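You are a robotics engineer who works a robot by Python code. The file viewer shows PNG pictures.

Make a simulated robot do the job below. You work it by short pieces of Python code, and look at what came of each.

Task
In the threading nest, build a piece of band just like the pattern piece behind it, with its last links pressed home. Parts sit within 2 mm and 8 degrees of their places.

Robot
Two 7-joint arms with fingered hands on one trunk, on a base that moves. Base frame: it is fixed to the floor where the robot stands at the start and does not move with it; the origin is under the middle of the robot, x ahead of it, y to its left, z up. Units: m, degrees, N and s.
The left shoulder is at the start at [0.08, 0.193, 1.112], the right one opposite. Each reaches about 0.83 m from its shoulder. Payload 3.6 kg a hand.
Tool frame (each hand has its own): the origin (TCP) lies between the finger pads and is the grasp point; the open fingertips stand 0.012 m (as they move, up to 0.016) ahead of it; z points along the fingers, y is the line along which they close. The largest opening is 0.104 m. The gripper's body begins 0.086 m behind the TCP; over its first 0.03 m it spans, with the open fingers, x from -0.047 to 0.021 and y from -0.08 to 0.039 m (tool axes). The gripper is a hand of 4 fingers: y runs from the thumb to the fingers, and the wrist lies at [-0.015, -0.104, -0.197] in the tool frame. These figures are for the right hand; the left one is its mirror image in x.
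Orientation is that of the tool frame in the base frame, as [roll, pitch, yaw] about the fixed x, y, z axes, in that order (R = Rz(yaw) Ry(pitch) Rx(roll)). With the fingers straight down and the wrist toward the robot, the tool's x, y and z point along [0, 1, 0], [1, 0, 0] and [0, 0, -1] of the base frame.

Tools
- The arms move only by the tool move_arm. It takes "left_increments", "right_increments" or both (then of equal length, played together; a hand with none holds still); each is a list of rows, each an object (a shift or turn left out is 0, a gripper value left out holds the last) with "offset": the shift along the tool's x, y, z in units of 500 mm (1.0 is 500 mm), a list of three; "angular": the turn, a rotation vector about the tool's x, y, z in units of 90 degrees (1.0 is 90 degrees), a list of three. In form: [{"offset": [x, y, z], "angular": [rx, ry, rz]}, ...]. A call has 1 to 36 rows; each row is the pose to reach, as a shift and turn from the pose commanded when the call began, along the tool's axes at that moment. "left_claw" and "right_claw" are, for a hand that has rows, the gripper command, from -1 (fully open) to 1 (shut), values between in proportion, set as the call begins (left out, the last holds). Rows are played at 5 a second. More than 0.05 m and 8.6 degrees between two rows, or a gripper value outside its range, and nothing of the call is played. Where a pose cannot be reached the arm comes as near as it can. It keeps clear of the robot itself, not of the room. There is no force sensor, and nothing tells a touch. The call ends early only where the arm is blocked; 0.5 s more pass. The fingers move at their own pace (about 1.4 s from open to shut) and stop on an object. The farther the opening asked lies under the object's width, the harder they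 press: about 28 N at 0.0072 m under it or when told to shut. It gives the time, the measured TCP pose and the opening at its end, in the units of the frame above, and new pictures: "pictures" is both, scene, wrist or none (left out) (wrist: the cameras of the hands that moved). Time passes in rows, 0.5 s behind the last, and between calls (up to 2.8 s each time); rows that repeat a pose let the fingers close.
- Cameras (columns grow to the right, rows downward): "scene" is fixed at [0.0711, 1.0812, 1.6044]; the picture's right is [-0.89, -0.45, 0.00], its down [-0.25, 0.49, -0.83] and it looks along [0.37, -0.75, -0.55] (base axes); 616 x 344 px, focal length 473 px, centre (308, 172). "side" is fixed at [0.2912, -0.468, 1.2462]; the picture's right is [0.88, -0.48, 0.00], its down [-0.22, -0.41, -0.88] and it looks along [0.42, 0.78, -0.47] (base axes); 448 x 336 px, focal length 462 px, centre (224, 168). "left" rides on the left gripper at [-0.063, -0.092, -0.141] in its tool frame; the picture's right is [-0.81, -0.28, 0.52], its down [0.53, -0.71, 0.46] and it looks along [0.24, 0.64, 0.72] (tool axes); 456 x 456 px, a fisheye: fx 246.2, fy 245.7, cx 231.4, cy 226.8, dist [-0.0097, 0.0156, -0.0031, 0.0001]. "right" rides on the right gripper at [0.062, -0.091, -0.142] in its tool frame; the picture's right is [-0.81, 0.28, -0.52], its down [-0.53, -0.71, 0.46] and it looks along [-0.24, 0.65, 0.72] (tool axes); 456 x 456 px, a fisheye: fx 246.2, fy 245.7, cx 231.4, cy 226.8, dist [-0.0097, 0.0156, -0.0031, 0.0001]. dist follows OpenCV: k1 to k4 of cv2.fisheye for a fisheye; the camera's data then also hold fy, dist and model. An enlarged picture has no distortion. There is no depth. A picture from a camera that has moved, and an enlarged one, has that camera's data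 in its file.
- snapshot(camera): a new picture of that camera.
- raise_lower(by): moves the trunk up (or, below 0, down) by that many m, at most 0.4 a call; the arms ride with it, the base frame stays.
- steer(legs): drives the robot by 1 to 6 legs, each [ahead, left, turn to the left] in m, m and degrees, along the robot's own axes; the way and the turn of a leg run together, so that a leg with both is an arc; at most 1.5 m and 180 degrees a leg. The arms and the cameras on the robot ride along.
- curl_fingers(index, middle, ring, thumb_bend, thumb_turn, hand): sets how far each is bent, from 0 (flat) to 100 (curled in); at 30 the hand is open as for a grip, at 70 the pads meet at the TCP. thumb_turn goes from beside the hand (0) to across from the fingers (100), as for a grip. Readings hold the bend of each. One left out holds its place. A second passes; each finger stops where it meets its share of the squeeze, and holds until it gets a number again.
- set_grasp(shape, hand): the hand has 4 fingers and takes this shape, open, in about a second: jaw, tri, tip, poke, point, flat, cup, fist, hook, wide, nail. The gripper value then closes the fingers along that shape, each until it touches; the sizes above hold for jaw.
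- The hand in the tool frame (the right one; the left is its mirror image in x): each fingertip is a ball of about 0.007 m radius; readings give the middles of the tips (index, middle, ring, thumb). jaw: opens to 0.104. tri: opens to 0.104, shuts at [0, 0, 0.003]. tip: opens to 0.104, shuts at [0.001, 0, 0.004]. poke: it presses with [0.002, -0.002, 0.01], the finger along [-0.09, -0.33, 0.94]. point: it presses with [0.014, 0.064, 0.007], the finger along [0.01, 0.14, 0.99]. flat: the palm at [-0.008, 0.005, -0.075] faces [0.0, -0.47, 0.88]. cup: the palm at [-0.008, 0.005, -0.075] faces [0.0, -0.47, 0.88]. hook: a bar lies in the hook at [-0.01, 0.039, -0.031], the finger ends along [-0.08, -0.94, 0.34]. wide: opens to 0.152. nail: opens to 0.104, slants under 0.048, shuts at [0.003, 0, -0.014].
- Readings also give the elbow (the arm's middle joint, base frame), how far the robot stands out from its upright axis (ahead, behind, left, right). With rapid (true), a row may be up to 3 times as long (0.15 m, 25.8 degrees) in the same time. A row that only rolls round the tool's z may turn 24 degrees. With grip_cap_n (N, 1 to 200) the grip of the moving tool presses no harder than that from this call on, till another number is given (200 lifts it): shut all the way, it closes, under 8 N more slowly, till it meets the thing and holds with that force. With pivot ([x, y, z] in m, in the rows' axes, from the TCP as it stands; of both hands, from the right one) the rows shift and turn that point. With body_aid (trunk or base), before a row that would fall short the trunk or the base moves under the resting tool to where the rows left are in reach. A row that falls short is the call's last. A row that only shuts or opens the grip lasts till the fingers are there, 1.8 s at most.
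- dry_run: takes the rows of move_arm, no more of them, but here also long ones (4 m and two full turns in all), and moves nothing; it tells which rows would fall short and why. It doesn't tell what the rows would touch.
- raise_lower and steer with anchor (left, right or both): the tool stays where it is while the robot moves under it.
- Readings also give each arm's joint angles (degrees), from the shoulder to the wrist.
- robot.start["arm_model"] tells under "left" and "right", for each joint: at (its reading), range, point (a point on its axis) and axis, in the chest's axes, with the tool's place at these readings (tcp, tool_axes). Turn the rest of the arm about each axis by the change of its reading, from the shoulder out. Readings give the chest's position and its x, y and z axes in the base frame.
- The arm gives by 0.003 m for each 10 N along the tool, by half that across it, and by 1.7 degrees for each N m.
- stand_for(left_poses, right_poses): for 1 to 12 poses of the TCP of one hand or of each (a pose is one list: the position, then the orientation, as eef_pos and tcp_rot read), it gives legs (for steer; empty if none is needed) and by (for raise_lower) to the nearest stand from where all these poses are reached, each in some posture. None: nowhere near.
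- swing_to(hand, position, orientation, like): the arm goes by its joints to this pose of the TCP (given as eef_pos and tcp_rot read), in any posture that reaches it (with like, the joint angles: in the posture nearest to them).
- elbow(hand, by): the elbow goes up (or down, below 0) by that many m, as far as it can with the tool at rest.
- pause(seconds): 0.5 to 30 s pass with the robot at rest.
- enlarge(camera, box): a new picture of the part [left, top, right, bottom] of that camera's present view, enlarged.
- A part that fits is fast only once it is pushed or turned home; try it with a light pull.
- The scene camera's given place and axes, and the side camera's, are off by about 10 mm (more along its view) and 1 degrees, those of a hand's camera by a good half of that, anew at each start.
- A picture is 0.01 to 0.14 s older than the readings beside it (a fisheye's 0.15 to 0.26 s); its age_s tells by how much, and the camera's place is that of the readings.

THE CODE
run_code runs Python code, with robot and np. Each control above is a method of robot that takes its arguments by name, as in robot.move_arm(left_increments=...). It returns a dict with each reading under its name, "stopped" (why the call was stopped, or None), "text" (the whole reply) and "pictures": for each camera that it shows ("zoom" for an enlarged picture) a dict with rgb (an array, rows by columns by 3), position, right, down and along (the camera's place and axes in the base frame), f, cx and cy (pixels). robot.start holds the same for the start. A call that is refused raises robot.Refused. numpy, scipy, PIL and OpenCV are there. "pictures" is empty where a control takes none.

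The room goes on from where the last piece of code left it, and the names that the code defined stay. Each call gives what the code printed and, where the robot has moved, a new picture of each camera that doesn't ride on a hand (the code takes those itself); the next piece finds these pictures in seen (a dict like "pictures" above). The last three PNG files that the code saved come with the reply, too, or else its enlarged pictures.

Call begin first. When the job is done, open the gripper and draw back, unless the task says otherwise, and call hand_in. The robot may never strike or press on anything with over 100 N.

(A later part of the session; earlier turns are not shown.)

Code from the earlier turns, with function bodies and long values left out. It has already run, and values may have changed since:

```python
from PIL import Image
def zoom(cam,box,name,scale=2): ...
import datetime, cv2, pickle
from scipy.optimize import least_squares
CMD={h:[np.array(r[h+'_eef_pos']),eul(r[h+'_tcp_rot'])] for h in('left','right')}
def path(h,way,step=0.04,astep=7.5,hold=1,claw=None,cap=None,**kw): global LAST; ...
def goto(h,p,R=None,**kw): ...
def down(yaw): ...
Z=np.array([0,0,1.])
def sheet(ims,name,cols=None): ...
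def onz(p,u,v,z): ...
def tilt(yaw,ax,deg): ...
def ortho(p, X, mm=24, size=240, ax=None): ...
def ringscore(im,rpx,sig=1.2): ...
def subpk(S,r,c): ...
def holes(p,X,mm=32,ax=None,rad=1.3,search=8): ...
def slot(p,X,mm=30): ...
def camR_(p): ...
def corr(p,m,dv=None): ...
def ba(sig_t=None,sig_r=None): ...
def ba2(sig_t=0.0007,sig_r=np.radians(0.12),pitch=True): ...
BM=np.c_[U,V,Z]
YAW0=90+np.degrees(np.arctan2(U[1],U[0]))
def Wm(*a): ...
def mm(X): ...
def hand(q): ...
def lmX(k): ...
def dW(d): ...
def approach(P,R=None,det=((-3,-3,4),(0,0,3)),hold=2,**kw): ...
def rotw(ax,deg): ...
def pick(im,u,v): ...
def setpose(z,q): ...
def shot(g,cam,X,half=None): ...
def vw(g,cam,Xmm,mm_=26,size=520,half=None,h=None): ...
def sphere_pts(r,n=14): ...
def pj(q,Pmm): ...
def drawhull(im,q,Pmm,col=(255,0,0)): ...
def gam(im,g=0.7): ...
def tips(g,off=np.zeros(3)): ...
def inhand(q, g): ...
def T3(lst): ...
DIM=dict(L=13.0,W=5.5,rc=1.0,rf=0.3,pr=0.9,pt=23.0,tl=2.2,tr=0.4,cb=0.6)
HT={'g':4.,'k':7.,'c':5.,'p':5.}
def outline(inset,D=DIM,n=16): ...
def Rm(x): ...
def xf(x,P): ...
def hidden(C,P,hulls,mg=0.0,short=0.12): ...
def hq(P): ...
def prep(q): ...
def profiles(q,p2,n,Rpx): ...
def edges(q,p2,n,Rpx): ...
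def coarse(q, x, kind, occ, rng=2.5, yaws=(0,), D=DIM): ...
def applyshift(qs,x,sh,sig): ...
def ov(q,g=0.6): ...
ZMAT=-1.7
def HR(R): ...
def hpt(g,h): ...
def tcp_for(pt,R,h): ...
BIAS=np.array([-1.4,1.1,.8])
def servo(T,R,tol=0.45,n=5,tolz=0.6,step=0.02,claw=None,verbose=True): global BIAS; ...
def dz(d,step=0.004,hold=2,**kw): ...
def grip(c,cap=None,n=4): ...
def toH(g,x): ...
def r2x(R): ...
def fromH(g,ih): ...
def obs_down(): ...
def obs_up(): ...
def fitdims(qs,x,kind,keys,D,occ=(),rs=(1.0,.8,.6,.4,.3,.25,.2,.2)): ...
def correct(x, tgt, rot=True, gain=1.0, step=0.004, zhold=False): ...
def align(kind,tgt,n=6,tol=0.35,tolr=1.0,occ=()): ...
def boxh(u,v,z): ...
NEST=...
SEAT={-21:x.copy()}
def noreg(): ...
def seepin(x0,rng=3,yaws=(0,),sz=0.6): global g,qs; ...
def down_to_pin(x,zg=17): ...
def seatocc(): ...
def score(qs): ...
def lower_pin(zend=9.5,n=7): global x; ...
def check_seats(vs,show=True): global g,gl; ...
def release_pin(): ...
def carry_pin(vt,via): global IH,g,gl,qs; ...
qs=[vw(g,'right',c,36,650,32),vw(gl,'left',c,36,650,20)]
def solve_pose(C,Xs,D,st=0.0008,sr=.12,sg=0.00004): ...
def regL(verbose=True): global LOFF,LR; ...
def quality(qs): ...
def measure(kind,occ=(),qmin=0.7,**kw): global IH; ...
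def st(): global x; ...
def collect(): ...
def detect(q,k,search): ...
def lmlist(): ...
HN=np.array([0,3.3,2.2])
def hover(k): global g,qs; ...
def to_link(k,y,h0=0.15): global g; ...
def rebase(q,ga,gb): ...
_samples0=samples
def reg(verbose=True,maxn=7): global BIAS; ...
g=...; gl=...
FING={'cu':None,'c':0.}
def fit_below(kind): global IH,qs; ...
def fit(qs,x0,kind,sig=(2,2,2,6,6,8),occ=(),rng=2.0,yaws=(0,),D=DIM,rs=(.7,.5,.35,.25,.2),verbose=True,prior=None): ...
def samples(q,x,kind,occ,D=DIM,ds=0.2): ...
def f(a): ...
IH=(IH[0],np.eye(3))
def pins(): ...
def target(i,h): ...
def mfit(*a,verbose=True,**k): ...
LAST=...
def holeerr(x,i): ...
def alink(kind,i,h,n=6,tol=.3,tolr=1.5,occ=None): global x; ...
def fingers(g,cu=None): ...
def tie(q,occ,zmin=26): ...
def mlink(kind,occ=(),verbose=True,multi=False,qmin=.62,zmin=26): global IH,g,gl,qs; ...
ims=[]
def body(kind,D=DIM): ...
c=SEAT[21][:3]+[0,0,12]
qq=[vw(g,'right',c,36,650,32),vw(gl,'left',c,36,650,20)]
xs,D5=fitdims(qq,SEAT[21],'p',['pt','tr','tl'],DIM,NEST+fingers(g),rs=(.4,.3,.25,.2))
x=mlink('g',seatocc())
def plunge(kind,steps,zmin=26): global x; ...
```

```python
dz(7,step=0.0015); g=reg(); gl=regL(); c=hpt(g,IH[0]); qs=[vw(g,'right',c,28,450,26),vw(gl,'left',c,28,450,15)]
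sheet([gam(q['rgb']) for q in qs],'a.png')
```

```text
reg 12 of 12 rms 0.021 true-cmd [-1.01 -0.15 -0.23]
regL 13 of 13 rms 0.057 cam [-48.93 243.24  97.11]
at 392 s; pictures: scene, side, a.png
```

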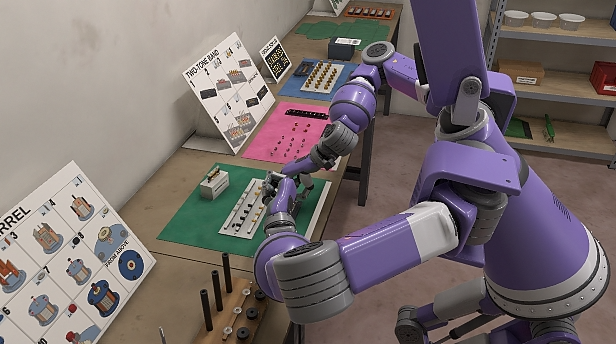

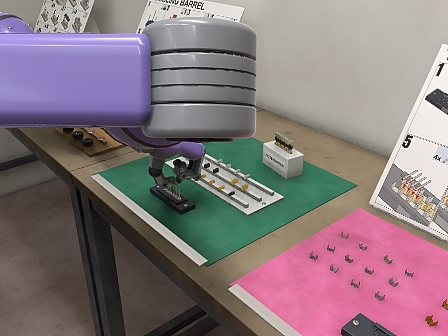

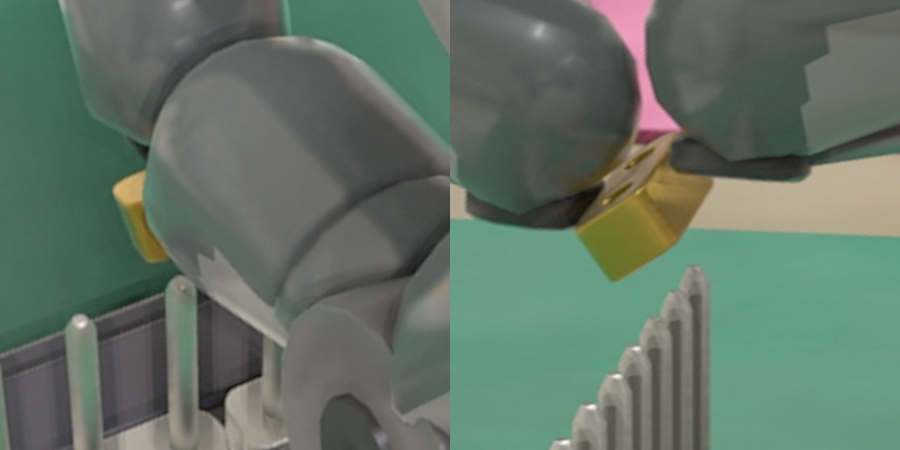

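```python
dz(6,step=0.002)
path('right',[(Wm(29,-80,45),None),(Wm(29,-80,8),None)],step=0.005,hold=3)
g=reg(); gl=regL(); c=hpt(g,IH[0]); qs=[vw(g,'right',c,28,450,26),vw(gl,'left',c,28,450,14)]; print(mm(g['p']))
sheet([gam(q['rgb']) for q in qs],'a.png')
```

```text
reg 11 of 11 rms 0.041 true-cmd [-1.18 -0.28  0.39]
regL 13 of 13 rms 0.051 cam [-48.96 243.3   97.19]
[ 27.8225 -80.2841   8.3858]
at 399 s; pictures: scene, side, a.png
```

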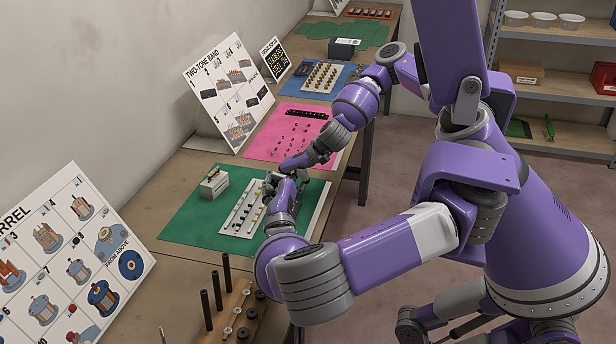

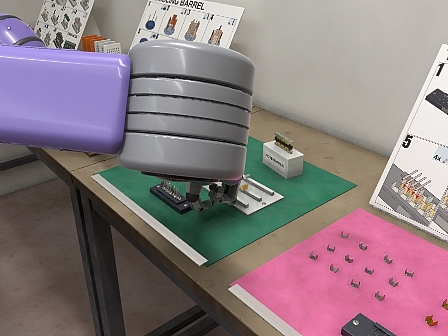

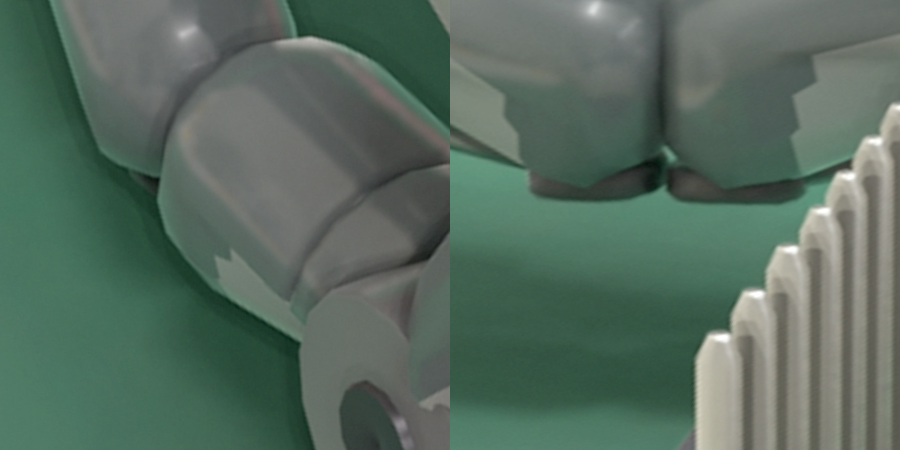

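```python
path('right',[(Wm(29,-80,50),None),(Wm(50,-90,90),down(YAW0))],step=0.02,hold=2,claw=0.85)
g=reg(); Image.fromarray(g['b']['rgb']).resize((912,912),Image.LANCZOS).save('a.png')
zoom('scene',[250,175,340,245],'b.png',1.5)
```

```text
reg 11 of 11 rms 0.032 true-cmd [-1.16  0.13  0.44]
at 401 s; pictures: scene, side, a.png, b.png
```

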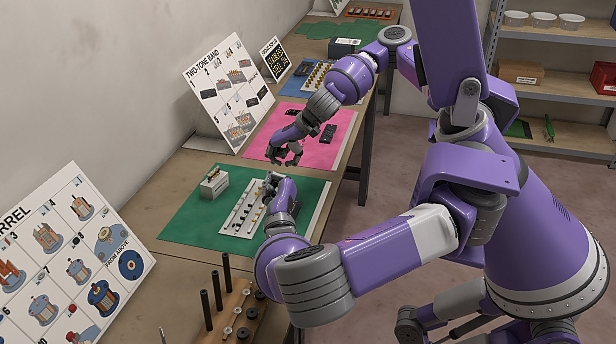

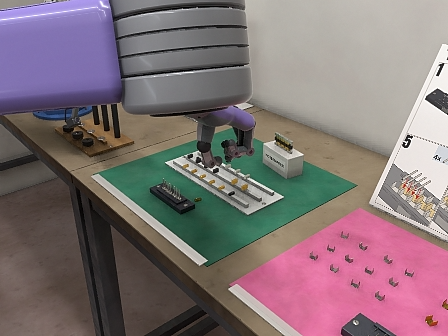

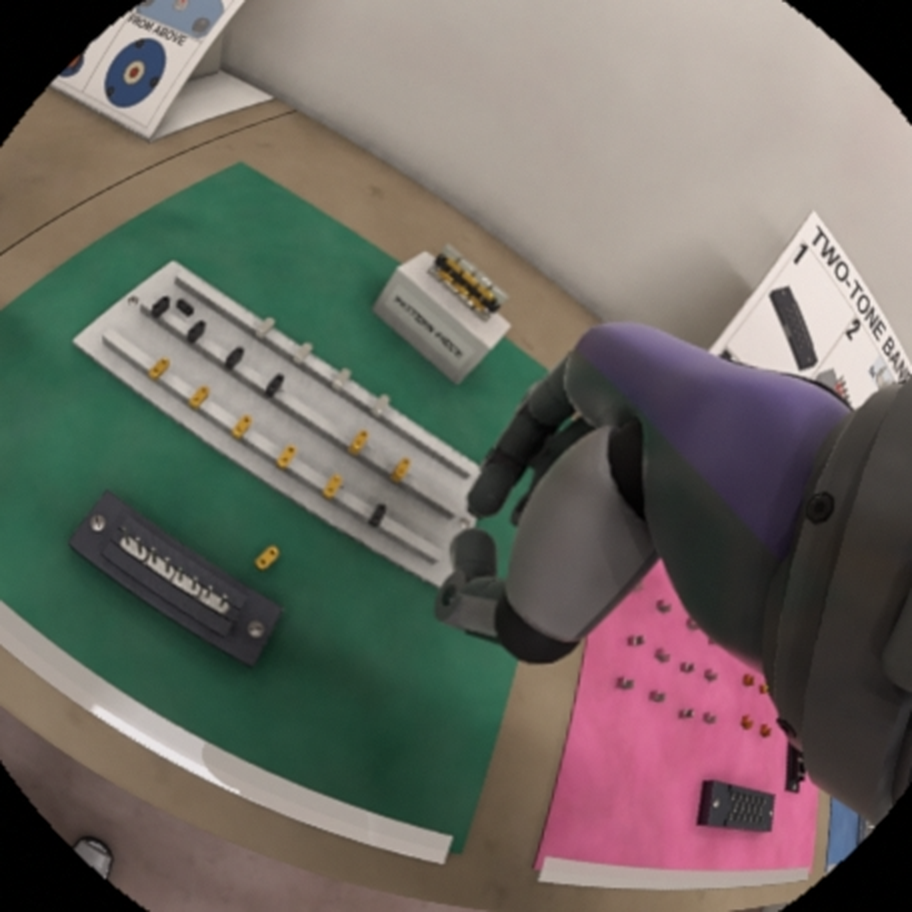

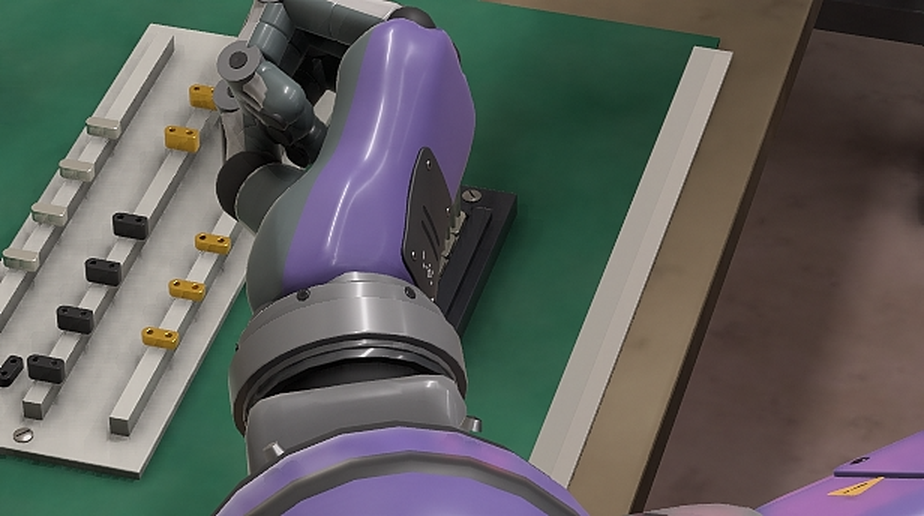

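```python
X=onz(g['bc'],267/2,557/2,.8023); print(mm(X))
z=shot(g,'right',X,20); im,f=ortho(z,X,24,480); gl=regL()
q=vw(gl,'left',mm(X),24,480,12)
z2=shot(g,'right',lmX('g5'),20); im2,_=ortho(z2,lmX('g5'),24,480)
sheet([im,im2,gam(q['rgb'])],'a.png')
```

```text
[ 35.2497 -31.7157   2.3   ]
regL 13 of 13 rms 0.053 cam [-48.98 243.21  97.13]
at 401 s; pictures: a.png
```

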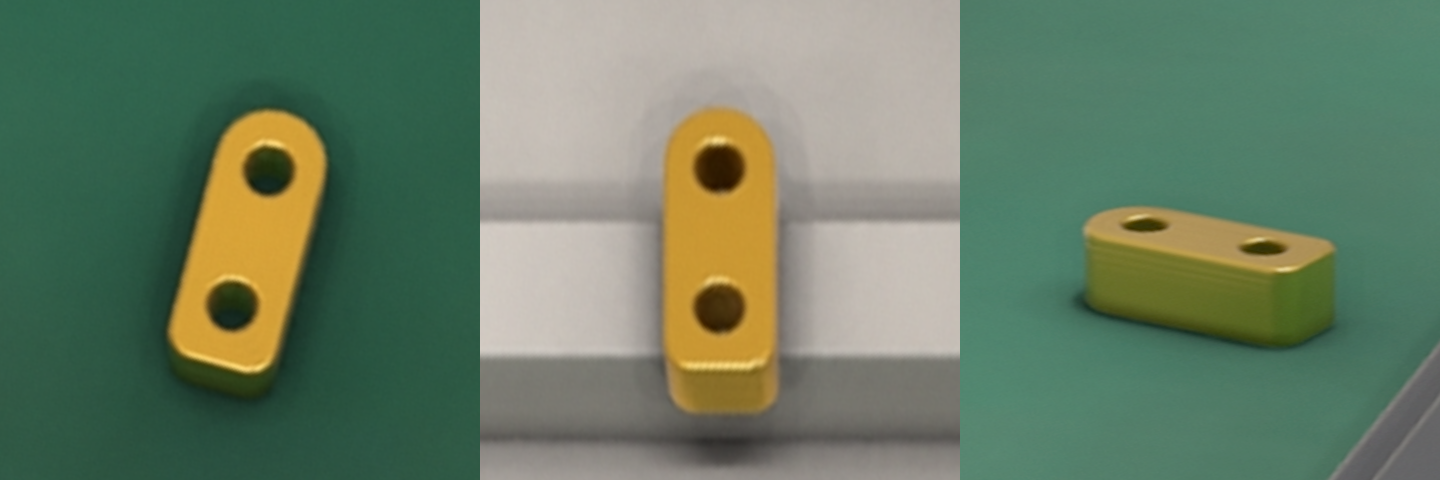

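```python
goto('right',Wm(2,-15,44),down(YAW0),step=0.02,hold=2)
rng_=np.random.default_rng(1); GD=[]; c=np.array([2.,-15,44])
for i in range(70):
    c=np.array([2,-15,43.])+np.clip(c-[2,-15,43.]+rng_.normal(0,[.6,.6,.9]),[-2,-2,-3],[2,2,3])
    goto('right',Wm(c),hold=2); g=reg(False,maxn=5); GD.append(np.r_[c,mm(g['p']),LAST['chest position'],LAST['robot x, y, heading']])
GD=np.array(GD); E=GD[:,3:6]-GD[:,:3]; print(E.mean(0),E.std(0),GD[:,6:].std(0))
best=[]
for a in np.arange(-45,45,1.):
    for per in np.arange(.7,1.5,.02):
        ax=np.array([[np.cos(np.radians(a)),np.sin(np.radians(a))],[-np.sin(np.radians(a)),np.cos(np.radians(a))]])
        c2=GD[:,:2]@ax.T; e2=(E[:,:2]-E[:,:2].mean(0))@ax.T; s=np.abs((e2*np.exp(2j*np.pi*c2/per)).mean(0)); best.append((s.sum(),a,per,s))
best.sort(key=lambda t:-t[0]); print(best[:4])
print([(round(p,2),round(abs(((E[:,2]-E[:,2].mean())*np.exp(2j*np.pi*GD[:,2]/p)).mean()),3)) for p in np.arange(.8,1.3,.05)])
import matplotlib; matplotlib.use('Agg'); import matplotlib.pyplot as plt
fig,A=plt.subplots(1,3,figsize=(13,4.3)); A[0].plot(GD[:,3],GD[:,4],'.'); A[0].axis('equal'); a=np.radians(best[0][1]); ax=np.array([[np.cos(a),np.sin(a)],[-np.sin(a),np.cos(a)]])
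for j in(0,1): A[1+j].scatter((GD[:,:2]@ax.T)[:,j],(GD[:,3:5]@ax.T)[:,j],c=GD[:,2]); A[1+j].grid()
plt.tight_layout(); plt.savefig('a.png',dpi=90)
```

```text
[-1.6714  0.5379 -0.7052] [0.3059 0.3168 0.3533] [0.0004 0.0002 0.0016 0.     0.     0.    ]
[(np.float64(0.18583584794453414), np.float64(19.0), np.float64(1.0400000000000003), array([0.1224, 0.0634])), (np.float64(0.18525753662345848), np.float64(18.0), np.float64(1.0400000000000003), array([0.1214, 0.0639])), (np.float64(0.18455287874003318), np.float64(19.0), np.float64(1.0600000000000003), array([0.1205, 0.064 ])), (np.float64(0.18446281011205273), np.float64(19.0), np.float64(1.0200000000000002), array([0.1235, 0.061 ]))]
[(np.float64(0.8), np.float64(0.012)), (np.float64(0.85), np.float64(0.065)), (np.float64(0.9), np.float64(0.056)), (np.float64(0.95), np.float64(0.008)), (np.float64(1.0), np.float64(0.036)), (np.float64(1.05), np.float64(0.049)), (np.float64(1.1), np.float64(0.034)), (np.float64(1.15), np.float64(0.018)), (np.float64(1.2), np.float64(0.043)), (np.float64(1.25), np.float64(0.067))]
Traceback (most recent call last):
  File "code98", line 15, in <module>
    import matplotlib; matplotlib.use('Agg'); import matplotlib.pyplot as plt
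    ^^^^^^^^^^^^^^^^^
ModuleNotFoundError: No module named 'matplotlib'
at 452 s; pictures: scene, side, 3567_zoom.png, 3568_zoom.png, 3569_zoom.png
```

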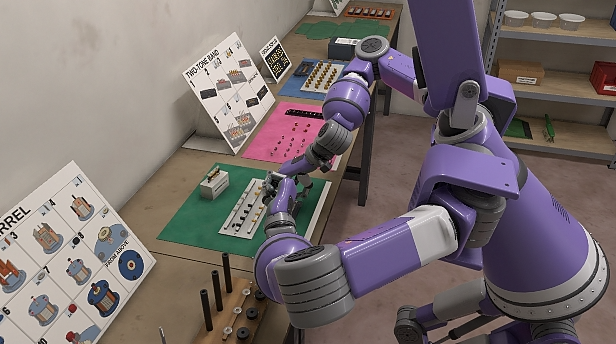

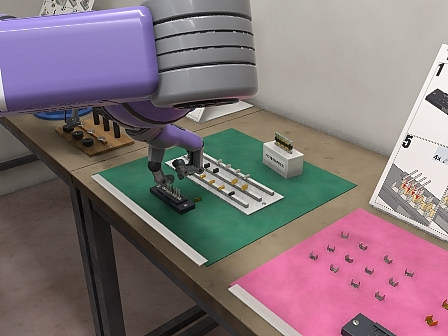

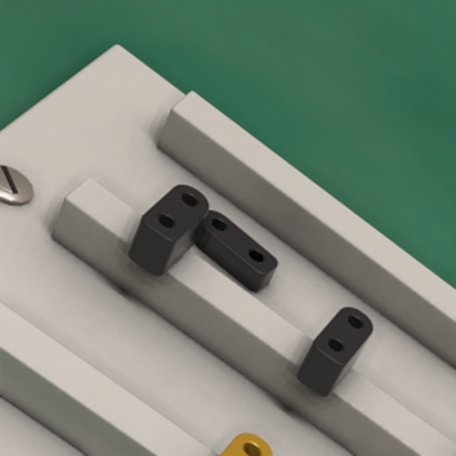

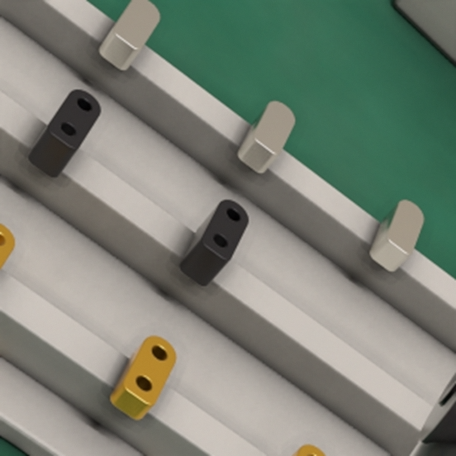

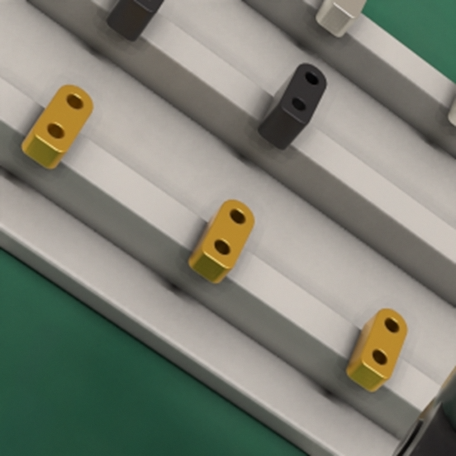

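```python
print(np.c_[np.diff(GD[:,:3],axis=0),np.diff(GD[:,3:6],axis=0),E[1:],GD[1:,6:9]*1000].round(2)[:45])
def search(C,Ee):
    Ee=Ee-Ee.mean(0); out=[]
    for az in np.arange(-180,180,2.):
        for el in np.arange(0,91,2.):
            k=np.array([np.cos(np.radians(az))*np.cos(np.radians(el)),np.sin(np.radians(az))*np.cos(np.radians(el)),np.sin(np.radians(el))])
            out.append((abs(((Ee@k)*np.exp(2j*np.pi*C@k)).mean()),az,el))
    out.sort(reverse=True); res=[]
    for o in out:
        if all(np.hypot(o[1]-r[1],o[2]-r[2])>12 for r in res): res.append(o)
        if len(res)>4: break
    return np.array(res).round(3)
print(search(GD[:,:3],E)); print(search(GD[:35,:3],E[:35])); print(search(GD[35:,:3],E[35:]))
sheet([np.zeros((8,8,3),np.uint8)],'a.png')
```

```text
[[  -0.78    0.54    0.4    -0.19    0.85    0.9    -1.23    0.76   -0.6   127.1   210.8  1133.9 ]
 [  -0.32    0.35    0.33   -0.94   -0.05    0.22   -1.84    0.36   -0.71  127.1   210.8  1133.9 ]
 [   0.18    0.02    0.49    0.13   -0.19   -0.01   -1.89    0.15   -1.21  127.1   210.9  1133.9 ]
 [  -0.44   -0.1    -0.43   -0.05    0.14    0.85   -1.49    0.39    0.08  127.1   210.8  1133.9 ]
 [   0.36    0.02   -0.26   -0.22   -0.32   -2.     -2.08    0.05   -1.66  127.8   211.5  1131.  ]
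 [  -0.47   -0.15    0.01    0.14    0.21    0.82   -1.46    0.41   -0.85  127.9   211.6  1131.  ]
 [  -0.17    0.78    0.91   -0.29    1.02    0.87   -1.59    0.66   -0.89  127.9   211.6  1131.  ]
 [  -0.56   -1.13   -0.16   -0.93   -1.13    0.15   -1.95    0.66   -0.58  127.9   211.6  1131.  ]
 [   0.      0.13    0.2     0.18   -0.08    0.03   -1.77    0.45   -0.74  127.9   211.6  1131.  ]
 [   1.27   -0.67   -0.34    1.27   -0.72   -0.08   -1.78    0.39   -0.48  127.9   211.6  1131.  ]
 [   1.23    0.39    0.57    1.29    0.15    0.29   -1.72    0.15   -0.75  127.9   211.5  1131.  ]
 [  -0.31   -0.99    0.      0.2    -0.32   -0.05   -1.2     0.82   -0.8   127.9   211.5  1131.  ]
 [   0.07   -0.74   -0.61   -0.72   -0.82    0.07   -1.99    0.73   -0.12  127.9   211.6  1131.  ]
 [  -0.04   -0.57   -0.09    0.08   -1.     -0.24   -1.86    0.3    -0.27  127.9   211.6  1131.  ]
 [   0.06    0.02   -0.46    0.14   -0.09   -0.84   -1.78    0.19   -0.65  127.9   211.6  1131.  ]
 [   0.36    0.53    0.29    0.41    0.11   -0.06   -1.73   -0.23   -1.    127.9   211.6  1131.  ]
 [  -0.49    0.44   -0.45   -0.65    0.87   -0.13   -1.89    0.2    -0.68  127.9   211.6  1131.  ]
 [   0.53   -0.64    0.82    1.03   -0.51    0.98   -1.39    0.34   -0.52  127.9   211.6  1131.  ]
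 [  -0.01   -0.73   -0.28    0.12   -0.11    0.07   -1.26    0.96   -0.17  127.9   211.6  1131.  ]
 [   0.03    0.16   -0.88    0.04   -0.05   -1.12   -1.26    0.74   -0.41  127.9   211.6  1131.  ]
 [  -0.66    0.12   -0.42   -0.9    -0.18   -0.28   -1.49    0.44   -0.27  127.9   211.6  1131.  ]
 [   0.14    0.46   -1.48   -0.16    0.28   -1.44   -1.8     0.26   -0.22  127.9   211.6  1131.  ]
 [   0.15    0.73   -0.27    0.88    0.9    -1.16   -1.07    0.42   -1.11  127.9   211.6  1131.  ]
 [  -0.49    0.45    0.23   -0.71    0.77    0.74   -1.29    0.74   -0.6   127.9   211.5  1131.  ]
 [   0.54   -0.21   -1.33    0.01   -0.12   -1.18   -1.82    0.82   -0.45  127.9   211.5  1131.  ]
 [  -0.07   -0.27    0.7     0.21   -0.74    0.49   -1.55    0.35   -0.65  127.9   211.6  1131.  ]
 [   0.12   -0.98   -1.08    0.17   -0.93   -0.91   -1.49    0.4    -0.49  127.9   211.6  1131.  ]
 [   0.53    0.41   -0.58   -0.34    0.88   -0.99   -2.37    0.86   -0.91  127.9   211.6  1131.  ]
 [  -0.      0.27    0.42    0.14    0.03    0.06   -2.23    0.63   -1.27  127.9   211.6  1131.  ]
 [   0.53    0.15   -0.09    1.02    0.26   -0.01   -1.73    0.74   -1.2   127.9   211.6  1131.  ]
 [  -0.16    0.63   -0.44   -0.      0.02   -0.1    -1.58    0.12   -0.86  127.9   211.6  1131.  ]
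 [  -0.08    0.02    0.     -0.02   -0.03    0.1    -1.52    0.07   -0.76  127.9   211.6  1131.  ]
 [   0.2    -0.39    0.78    0.05   -0.      1.     -1.67    0.46   -0.54  127.9   211.6  1131.  ]
 [  -0.08    0.4     1.1     0.01    0.02    1.07   -1.59    0.08   -0.56  127.9   211.6  1131.  ]
 [   0.23   -0.53   -1.36   -0.01   -0.04   -2.14   -1.83    0.57   -1.34  127.9   211.6  1131.  ]
 [   0.42   -0.07   -0.51    0.01    0.01    0.16   -2.23    0.65   -0.68  127.9   211.6  1131.  ]
 [   0.     -0.11    0.77    0.41   -1.02    0.96   -1.82   -0.25   -0.48  127.9   211.6  1131.  ]
 [   0.      0.01   -0.64   -0.3     0.51   -0.47   -2.12    0.25   -0.31  127.9   211.6  1131.  ]
 [   0.     -0.62    0.6     0.11   -0.34    0.02   -2.01    0.53   -0.89  127.9   211.5  1131.  ]
 [   0.     -0.65   -0.72    0.19   -0.61    0.04   -1.82    0.56   -0.13  127.9   211.6  1131.  ]
 [   0.      1.53    0.     -0.33    1.14   -1.02   -2.15    0.18   -1.16  127.9   211.5  1131.  ]
 [  -0.75    0.35    0.     -0.29    1.3     0.53   -1.7     1.12   -0.63  127.9   211.6  1131.  ]
 [  -0.3    -0.21    0.48   -0.01   -0.32    0.11   -1.4     1.01   -1.    127.9   211.5  1131.  ]
 [  -0.24    0.17   -0.16   -0.95    0.05    0.93   -2.11    0.9     0.09  127.9   211.6  1131.  ]
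 [  -0.51   -0.19   -0.32   -0.12    0.14   -1.13   -1.72    1.23   -0.72  127.9   211.6  1131.  ]]
[[   0.128 -160.       2.   ]
 [   0.124   20.       0.   ]
 [   0.117    0.      10.   ]
 [   0.114 -180.       2.   ]
 [   0.108 -178.      28.   ]]
[[   0.13     0.      10.   ]
 [   0.121 -178.       4.   ]
 [   0.12    18.       0.   ]
 [   0.12  -162.       0.   ]
 [   0.115 -178.      28.   ]]
[[   0.17    22.       6.   ]
 [   0.166  -90.      80.   ]
 [   0.164  -76.      80.   ]
 [   0.162 -104.      80.   ]
 [   0.159  -62.      80.   ]]
at 452 s; pictures: a.png
```

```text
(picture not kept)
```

```python
print((GD[:,8]*1000).round(1))
for a_ in (12,20):
  a=np.radians(a_); ax=np.array([[np.cos(a),np.sin(a),0],[-np.sin(a),np.cos(a),0],[0,0,1]])
  Cc_=GD[:,:3]@ax.T; Tt=GD[:,3:6]@ax.T; idx=np.vstack([[0,0,0],np.cumsum(np.round(np.diff(Tt,axis=0)),0)])
  if a_==12:
    for j in range(3): print('cmd-index',j,(Cc_[:,j]-Cc_[0,j]-idx[:,j]).round(1))
  print(a_,'step residual',(np.diff(Tt,axis=0)-np.diff(idx,axis=0)).std(0))
sheet([np.zeros((8,8,3),np.uint8)],'a.png')
```

```text
[1133.9 1133.9 1133.9 1133.9 1133.9 1131.  1131.  1131.  1131.  1131.  1131.  1131.  1131.  1131.  1131.  1131.  1131.  1131.  1131.  1131.  1131.  1131.
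 1131.  1131.  1131.  1131.  1131.  1131.  1131.  1131.  1131.  1131.  1131.  1131.  1131.  1131.  1131.  1131.  1131.  1131.  1131.  1131.  1131.  1131.
 1131.  1131.  1131.  1131.  1131.  1131.  1131.  1131.  1131.  1131.  1131.  1131.  1131.  1131.  1131.  1127.4 1127.4 1127.4 1127.4 1127.4 1127.4 1127.4
 1127.4 1127.4 1127.4 1127.4]
cmd-index 0 [ 0.  -0.7  0.1  0.3 -0.2  0.2 -0.3 -0.3 -0.1 -0.1  0.   0.3 -0.2  0.7  0.6  0.6  1.1  0.7  0.1 -0.1 -0.   0.4  0.6 -0.1  0.5  1.   0.9  0.8  1.4  1.4  1.
  1.   0.9  1.   1.   1.1  1.5  1.5  1.5  1.4  1.2  1.6  0.9  0.6  1.3  0.8  0.7  1.5  0.8  1.1  1.3  0.8  1.1  1.2  0.9  0.5  1.1  1.2  0.3  0.7  1.   0.8
  0.4  0.4  0.6  0.8  1.   1.1  0.7  1.4]
cmd-index 1 [ 0.  -0.3  0.1  0.1  0.1  0.  -0.  -0.2 -0.2 -0.1 -0.   0.1 -0.8 -0.5 -0.1 -0.1  0.4 -0.1  0.2 -0.5 -0.4 -0.1  0.3 -0.  -0.5 -0.8 -0.  -0.  -0.7 -0.5 -0.4
  0.2  0.3 -0.2  0.2 -0.3 -0.5  0.4 -0.6 -1.2 -0.8 -0.3 -0.8 -1.  -0.7 -0.8 -0.5 -0.7 -0.   0.1 -0.3 -0.4 -0.2  0.3 -0.5 -0.4 -0.4 -0.4  0.3 -0.2 -0.2 -0.
  0.1 -0.1 -0.9 -0.   0.3  0.4  0.5  0.8]
cmd-index 2 [ 0.  -0.6 -0.3  0.2 -1.2  0.5 -0.5 -0.6 -0.7 -0.5 -0.9 -0.3 -0.3 -0.9 -1.  -0.5 -0.2 -0.6 -0.8 -1.1 -1.  -1.4 -1.9 -1.1 -1.9 -2.2 -1.5 -1.6 -1.2 -0.8 -0.9
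 -1.3 -1.3 -1.5 -1.4 -0.8 -1.3 -1.5 -2.2 -1.6 -2.3 -1.3 -2.3 -1.8 -3.  -2.3 -2.3 -2.3 -2.3 -2.3 -2.3 -1.8 -2.3 -2.3 -1.7 -1.5 -1.5 -1.4 -1.9 -1.7 -1.6 -1.3
 -1.3 -1.2 -1.2 -1.  -1.4 -1.  -1.2 -1.4]
12 step residual [0.1328 0.1841 0.1721]
20 step residual [0.1345 0.2027 0.1721]
at 452 s; pictures: a.png
```

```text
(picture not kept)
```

```python
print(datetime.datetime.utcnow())
def hover_at(x,kind,ztr=48):
    global g,qs
    R=down(YAW0+x[5]); FING['cu']=None
    T=tcp_for(x[:3]+[0,0,16],R,HN); c=mm(CMD['right'][0])
    path('right',[(Wm(c[0],c[1],max(c[2],ztr)),None),(Wm(T[0],T[1],ztr),R),(Wm(T-BIAS),R)],step=0.02,hold=3,claw=0.85)
    g=reg(); qs=[vw(g,'right',x[:3]+[0,0,3],30,560,28)]
    return fit(qs,x,kind,sig=(1,1,.05,.1,.1,3),occ=fingers(g),rng=1.0,rs=(.5,.35,.25,.2))
g=reg(); gl=regL(); y0=np.array([35.3,-31.7,ZMAT,0,0,75.]); qs=[vw(g,'right',y0[:3],26,560,26),vw(gl,'left',y0[:3],26,560,12)]
y=fit(qs,y0,'g',sig=(1,1,1,.1,.1,3),rng=1.5)
y2=hover_at(y,'g'); e=to_link('g1',y,h0=-0.6)
q0=vw(g,'right',y[:3]+[0,0,3],30,500,28); gl=regL(False); q1=vw(gl,'left',y[:3]+[0,0,3],30,500,14); sheet([gam(q0['rgb']),gam(q1['rgb'])],'a.png')
```

```text
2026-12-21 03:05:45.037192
reg 12 of 12 rms 0.029 true-cmd [-1.91  0.29 -0.52]
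regL 13 of 13 rms 0.064 cam [-49.35 243.04  96.87]
fit [ 35.25 -32.2   -1.59  -0.01  -0.    74.77] sd [0.06 0.06 0.05 0.11 0.1  0.73] ['112/216', '194/217']
reg 5 of 5 rms 0.021 true-cmd [-1.23 -0.19 -0.77]
fit [ 35.35 -32.24  -1.59  -0.01  -0.    74.74] sd [0.06 0.08 0.05 0.1  0.1  1.28] ['116/118']
 servo err [-0.19 -0.46 -0.04]
 servo err [-0.14 -0.38 -0.2 ]
reg 5 of 5 rms 0.018 true-cmd [-1.09  0.77 -0.06]
at link, err [-0.26 -0.26 -0.41]
Traceback (most recent call last):
  File "code101", line 13, in <module>
    q0=vw(g,'right',y[:3]+[0,0,3],30,500,28); gl=regL(False); q1=vw(gl,'left',y[:3]+[0,0,3],30,500,14); sheet([gam(q0['rgb']),gam(q1['rgb'])],'a.png')
                                                 ~~~~^^^^^^^
  File "code71", line 49, in regL
    if not ok: raise RuntimeError('left registration doubtful')
               ^^^^^^^^^^^^^^^^^^^^^^^^^^^^^^^^^^^^^^^^^^^^^^^^
RuntimeError: left registration doubtful
at 458 s; pictures: scene, side, 3620_zoom.png, 3621_zoom.png, 3622_zoom.png
```

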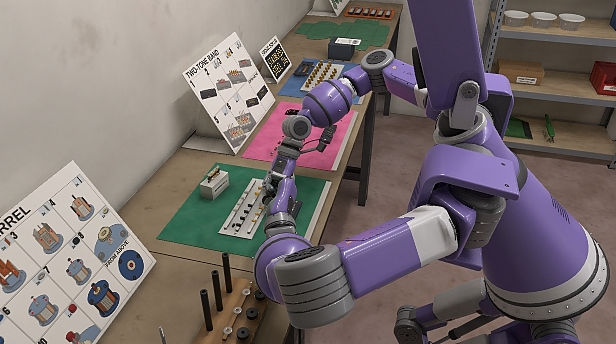

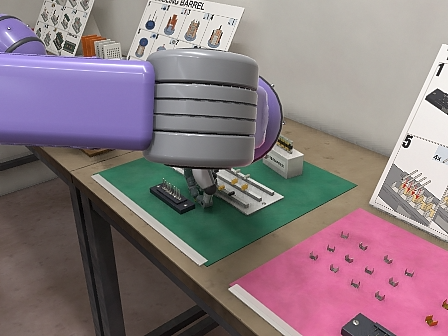

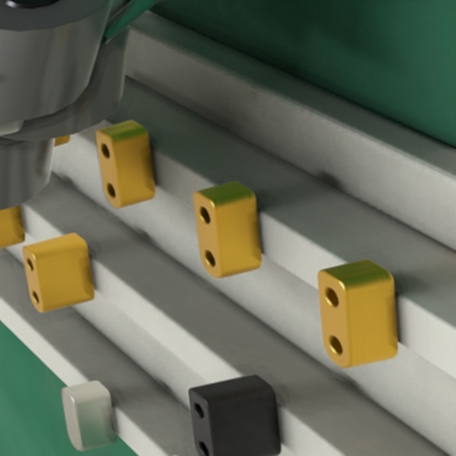

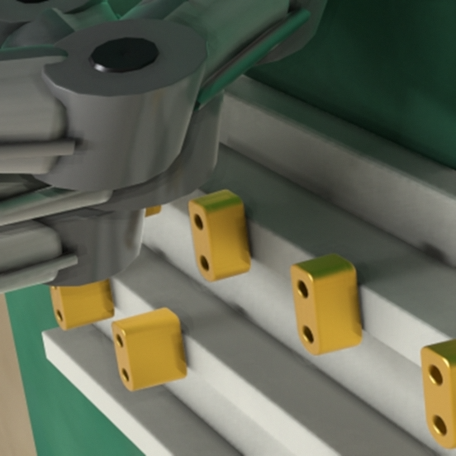

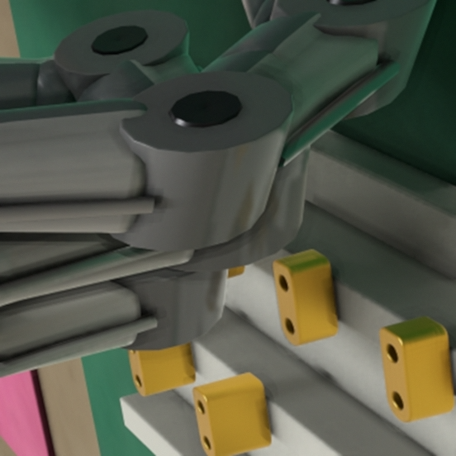

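```python
grip(1.0,5,8); g=reg(); q0=vw(g,'right',y[:3]+[0,0,3],28,450,26)
dz(4,step=0.002); dz(8,step=0.004)
path('right',[(Wm(36,-45,25),None),(Wm(40,-75,25),down(YAW0+30)),(Wm(34,-80,14),down(YAW0))],step=0.008,astep=4,hold=3)
IH=(np.array([-1,3.3,1.8]),np.eye(3)); FING.update(cu=8.2,c=-1.)
g=reg(); gl=regL(); c=hpt(g,IH[0])+[0,0,3]; qs=[vw(g,'right',c,28,450,26),vw(gl,'left',c,28,450,13)]; print(LAST['right_fingertips'])
sheet([gam(q['rgb']) for q in [q0]+qs],'a.png')
```

```text
w 0.0022 [0.0038, 0.0062, -0.0139] [0.0028, -0.01, -0.016] [76.0, 100.0, 100.0, 50.0, 100.0]
reg 5 of 5 rms 0.022 true-cmd [-1.24  0.8   0.12]
reg 11 of 11 rms 0.065 true-cmd [-2.31  0.75  0.19]
regL 13 of 13 rms 0.059 cam [-49.36 243.23  97.15]
[[0.0038, 0.0062, -0.0139], [-0.0092, -0.0034, -0.0572], [-0.0247, -0.0036, -0.0655], [0.002, -0.0104, -0.0158]]
at 468 s; pictures: scene, side, a.png
```

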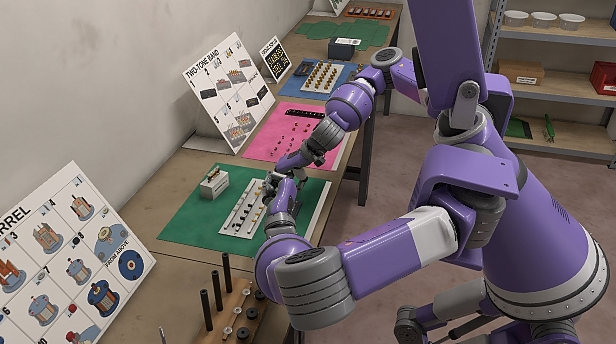

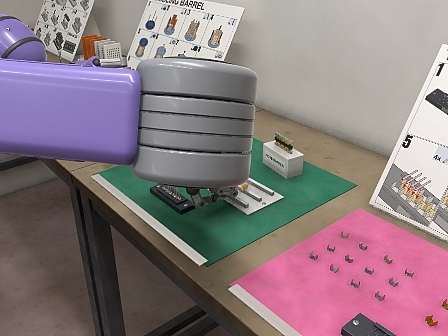

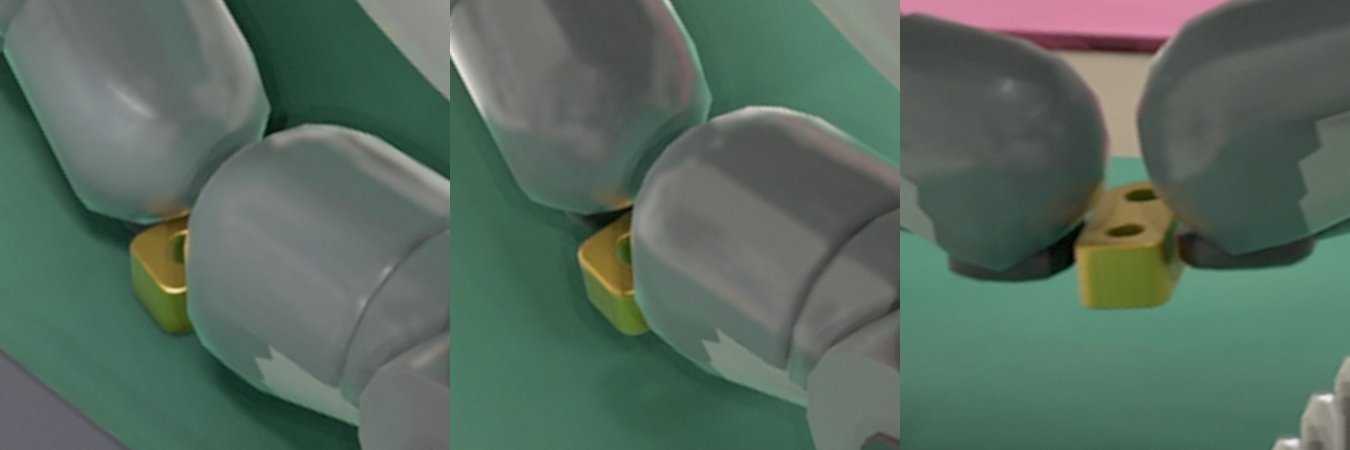

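```python
def mlink(kind,occ=(),verbose=True,multi=False,qmin=.62,zmin=26,dotie=True):
    global IH,g,gl,qs
    g=reg(False); gl=regL(False); x0=fromH(g,IH); c=x0[:3]+[0,1,-1]; qs=[vw(g,'right',c,28,600,26),vw(gl,'left',c,28,600,15)]; fg=fingers(g); oc=fg+list(occ)
    ts=[tie(q,fg+[hq(xf(x0,body(kind)[0]*1.08))],zmin) if dotie else (np.zeros(2),0) for q in qs]
    x=fit(qs,x0,kind,sig=(1,1,1,3,3,3),occ=oc,rng=0,rs=(.45,.35,.25,.2),verbose=False)
    if multi or quality(qs)<.78:
        s0=score(qs); x1=x; x=mfit(qs,x0,kind,oc,[0,0,2],tu=(-5,0,5),ty=(-9,0,9),rng=1.3,sig=(2,2,2,6,8,8),verbose=False)
        if score(qs)<s0: x=fit(qs,x1,kind,sig=(1,1,1,3,3,3),occ=oc,rng=0,rs=(.25,.2),verbose=False)
    IH=toH(g,x); FING['c']=IH[0][0]; tcv=mm(g['p'])-mm(CMD['right'][0]); TC.append(tcv)
    if verbose: print(x.round(2),[round(float(q['fit'][1].mean()),2) for q in qs],'IH',IH[0].round(2),r2x(IH[1]).round(1),'t-c',tcv.round(2))
    if quality(qs)<qmin: sheet([ov(q) for q in qs],'a.png'); raise RuntimeError('poor fit')
    return x
TC=[]
x=mlink('g',multi=True,dotie=False); a0=ov(qs[1])[120:480,100:500]
for d in([0,0,-2],[0,0,-2],[1,0,0],[0,1,-2],[0,0,-2],[0,0,4],[-1,0,0],[0,0,-2],[0,0,-2]):
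    goto('right',CMD['right'][0]+dW(d),hold=2); x=mlink('g',dotie=False)
sheet([a0,ov(qs[1])[120:480,100:500],ov(qs[0])[120:480,100:500]],'a.png')
```

```text
[ 29.75 -76.46  15.85  -6.48   5.56   2.49] [0.91, 0.91] IH [-1.94  2.79  1.67] [-6.4  5.4  2.3] t-c [-2.31  0.75  0.17]
[ 30.17 -77.27  13.78  -6.48   5.57   2.44] [0.85, 0.91] IH [-2.    2.81  1.7 ] [-6.4  5.5  2.1] t-c [-1.82 -0.07  0.08]
[ 30.3  -76.83  11.23  -6.45   5.12   2.81] [0.91, 0.79] IH [-1.86  2.77  1.59] [-6.3  5.   2.5] t-c [-1.83  0.41 -0.36]
[ 31.27 -76.52  11.2   -6.48   4.86   2.69] [1.0, 0.8] IH [-1.81  2.76  1.59] [-6.4  4.7  2.4] t-c [-1.91  0.73 -0.38]
[ 30.89 -75.42   9.    -6.57   4.93   2.82] [1.0, 0.79] IH [-1.8   2.75  1.59] [-6.5  4.8  2.5] t-c [-2.29  0.83 -0.6 ]
[ 30.97 -75.53   7.83  -6.49   4.55   2.64] [1.0, 0.78] IH [-1.77  2.74  1.54] [-6.4  4.4  2.4] t-c [-2.26  0.74  0.29]
[ 30.79 -75.47  11.5   -6.66   4.9    3.19] [1.0, 0.84] IH [-1.94  2.86  1.89] [-6.5  4.8  2.9] t-c [-2.25  0.68 -0.39]
[ 29.93 -75.79  11.85  -6.6    4.78   2.74] [0.9, 0.79] IH [-1.92  2.79  1.65] [-6.5  4.7  2.5] t-c [-2.15  0.43  0.2 ]
[ 29.88 -75.84   9.55  -6.64   4.76   2.73] [1.0, 0.79] IH [-1.84  2.77  1.62] [-6.5  4.6  2.5] t-c [-2.27  0.4  -0.07]
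[ 29.88 -75.78   7.49  -6.5    4.15   2.68] [1.0, 0.79] IH [-1.85  2.79  1.63] [-6.4  4.   2.4] t-c [-2.27  0.44 -0.14]
at 475 s; pictures: scene, side, a.png
```

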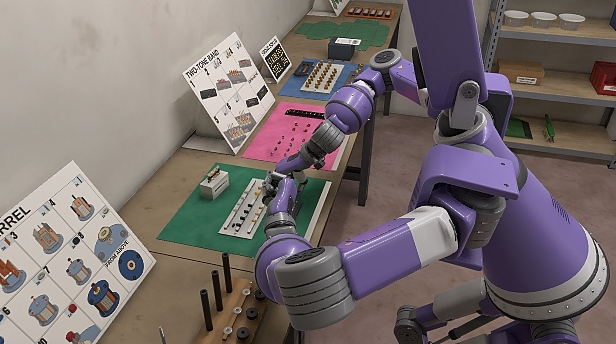

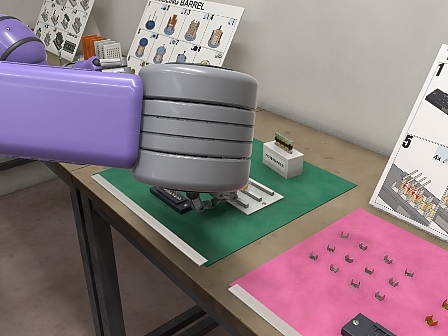

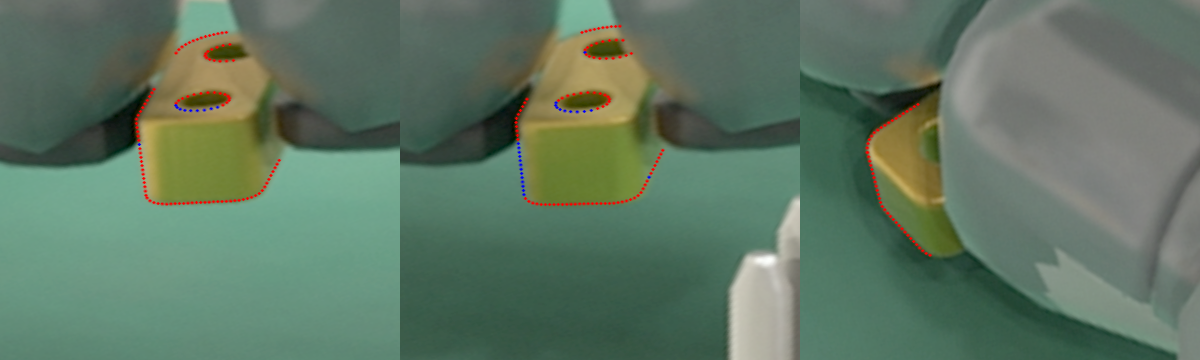

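```python
def herr(x,i): return np.hypot(*holeerr(x,i)[:,:2].T).max()
def gap(x,i): return holeerr(x,i)[:,2].min()
def biasxy(): 
    T=np.array(TC[-9:]); return 0.5*T.mean(0)+0.25*(T.max(0)+T.min(0))
def cmdto(ptrue,R=None,dzc=None,step=0.003):
    c=np.array(ptrue)-biasxy()
    if dzc is not None: c[2]=mm(CMD['right'][0])[2]+dzc
    goto('right',Wm(c),R,step=step,astep=2.5,hold=2)
def want(x,tg,rot):
    dR=Rm(tg)@Rm(x).T if rot else np.eye(3); p=mm(g['p'])
    return tg[:3]+dR@(p-x[:3]),BM@dR@BM.T@CMD['right'][1]
RNG=np.random.default_rng(5)
def approach_pins(kind,i,tol=.42,nmax=22,zmin=26,pitch=0.):
    global x
    occ=seatocc(); tg=target(i,0); tg[3]=pitch; base=herr(target(i,0),i); tol=max(tol,base+.22)
    for it in range(nmax):
        e=herr(x,i); gp=gap(x,i); er=np.abs((tg-x)[3:]); rot=er[:2].max()>1.8 or er[2]>1.5
        if e<tol and not rot:
            if gp<0.8: print('READY err %.2f gap %.2f'%(e,gp)); return True
            cmdto(mm(g['p']),dzc=-1.0 if gp>1.15 else -0.7)
        else:
            h=max(min(gp,3.2),2.6) if it else 3.2
            t=tg.copy(); t[2]+=h; p,R=want(x,t,rot)
            if it>1 and not rot: R=rotw(Z,RNG.choice([-.5,.5])*(er[2]<.6)+(tg-x)[5]*(er[2]>=.6))@R; p[:2]+=RNG.normal(0,.12,2)
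            if gp<1.4: dz(1.5)
            cmdto(p,R)
        x=mlink(kind,occ,zmin=zmin); print('     err %.2f gap %.2f'%(herr(x,i),gap(x,i)))
    return False
dz(20,step=0.005)
correct(x+[0,0,20,0,0,0],target(1,14),step=0.008) if False else None
g=reg(False); x=fromH(g,IH); p,R=want(x,target(1,9),True)
path('right',[(Wm(mm(g['p'])[0],mm(g['p'])[1],44),None),(Wm(p-BIAS),R)],step=0.008,astep=3,hold=2)
x=mlink('g',seatocc(),multi=True); TC=TC[-1:]
for k,d in enumerate(([.33,-.33],[-.33,.33],[0,0])):
    p,R=want(x,target(1,7-k),True); goto('right',Wm(p-TC[0]+[d[0],d[1],0]),R,step=.003,astep=2.5,hold=2); x=mlink('g',seatocc())
ok=approach_pins('g',1)
sheet([ov(q)[100:500,100:500] for q in qs],'a.png')
```

```text
[ -0.74 -14.8   42.34  -1.61   0.77   0.17] [0.76, 0.77] IH [-2.32  3.13  2.04] [-8.1  5.   1.2] t-c [-2.42 -0.73 -0.23]
[ -0.1  -13.83  39.97   0.26  -0.75   5.53] [0.98, 0.83] IH [-1.98  3.08  1.73] [-7.9  4.1  5.6] t-c [-3.05 -0.49  0.05]
[ -0.   -12.18  38.67   2.13   0.09   1.57] [1.0, 0.85] IH [-1.86  2.83  1.61] [-6.   4.4  5.7] t-c [-2.    0.74 -0.38]
[ -0.37 -12.44  38.46  -2.36  -0.06  -0.48] [1.0, 0.85] IH [-2.1   3.01  1.93] [-8.4  4.   3.8] t-c [-2.35  0.4  -0.06]
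[  0.32 -13.88  35.2   -0.21  -0.26   1.02] [1.0, 0.85] IH [-2.13  3.09  1.79] [-8.1  3.7  3.5] t-c [-1.97 -0.28 -0.98]
     err 0.61 gap 2.22
[  0.13 -13.51  35.25  -0.14  -0.39   0.72] [0.89, 0.83] IH [-2.2   3.09  1.9 ] [-8.1  3.6  3.2] t-c [-2.03  0.21 -0.81]
     err 0.47 gap 2.28
[  0.04 -13.3   35.25  -0.06  -0.21   1.22] [0.95, 0.8] IH [-2.18  3.1   1.81] [-8.1  3.7  3.2] t-c [-2.03  0.46 -0.66]
     err 0.62 gap 2.28
[  0.68 -13.67  35.81  -0.01  -0.07   2.94] [0.98, 0.86] IH [-2.11  3.04  1.64] [-8.   4.   4.4] t-c [-1.62  0.01 -0.02]
     err 0.99 gap 2.85
[  0.31 -13.36  34.97   2.17   0.26   0.99] [0.94, 0.93] IH [-2.1   3.09  1.61] [-5.9  4.3  3.9] t-c [-1.78  0.35 -1.24]
     err 0.70 gap 1.88
[  0.17 -12.96  36.1   -2.14  -0.44   1.96] [0.98, 0.93] IH [-1.97  3.    1.84] [-8.2  4.   4.4] t-c [-1.96  0.95 -0.24]
     err 1.01 gap 3.00
[  0.22 -14.23  35.61  -0.25  -0.06   0.54] [0.8, 0.85] IH [-2.14  3.09  1.88] [-8.2  3.9  3.6] t-c [-1.65 -0.36 -0.92]
     err 0.79 gap 2.63
[  0.18 -13.69  35.66  -0.21  -0.21   1.45] [0.96, 0.82] IH [-2.16  3.14  1.88] [-8.2  3.7  3.7] t-c [-1.47  0.42 -0.55]
     err 0.42 gap 2.68
[  0.23 -13.96  35.65  -0.23  -0.18   0.58] [0.95, 0.88] IH [-2.2   3.09  1.91] [-8.2  3.8  3.2] t-c [-1.54 -0.12 -0.64]
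     err 0.60 gap 2.67
[ -1.   -13.63  35.75  -0.11  -0.35   1.62] [0.95, 0.8] IH [-2.14  3.11  1.81] [-8.1  3.6  3.5] t-c [-2.46  0.46 -0.45]
     err 0.84 gap 2.78
[ -0.35 -13.69  35.7   -0.14  -0.3    2.47] [0.89, 0.83] IH [-2.12  3.13  1.86] [-8.1  3.6  3.8] t-c [-2.24  0.31 -0.72]
     err 0.25 gap 2.72
[ -0.34 -13.91  34.7   -0.15  -0.38   1.76] [0.89, 0.79] IH [-2.15  3.11  1.88] [-8.2  3.6  3.1] t-c [-1.87  0.09 -0.73]
     err 0.36 gap 1.73
[ -0.39 -13.82  33.63  -0.09  -0.31   1.87] [0.74, 0.79] IH [-2.11  3.14  1.84] [-8.1  3.6  3.2] t-c [-2.    0.32 -0.77]
     err 0.33 gap 0.66
READY err 0.33 gap 0.66
at 491 s; pictures: scene, side, a.png
```

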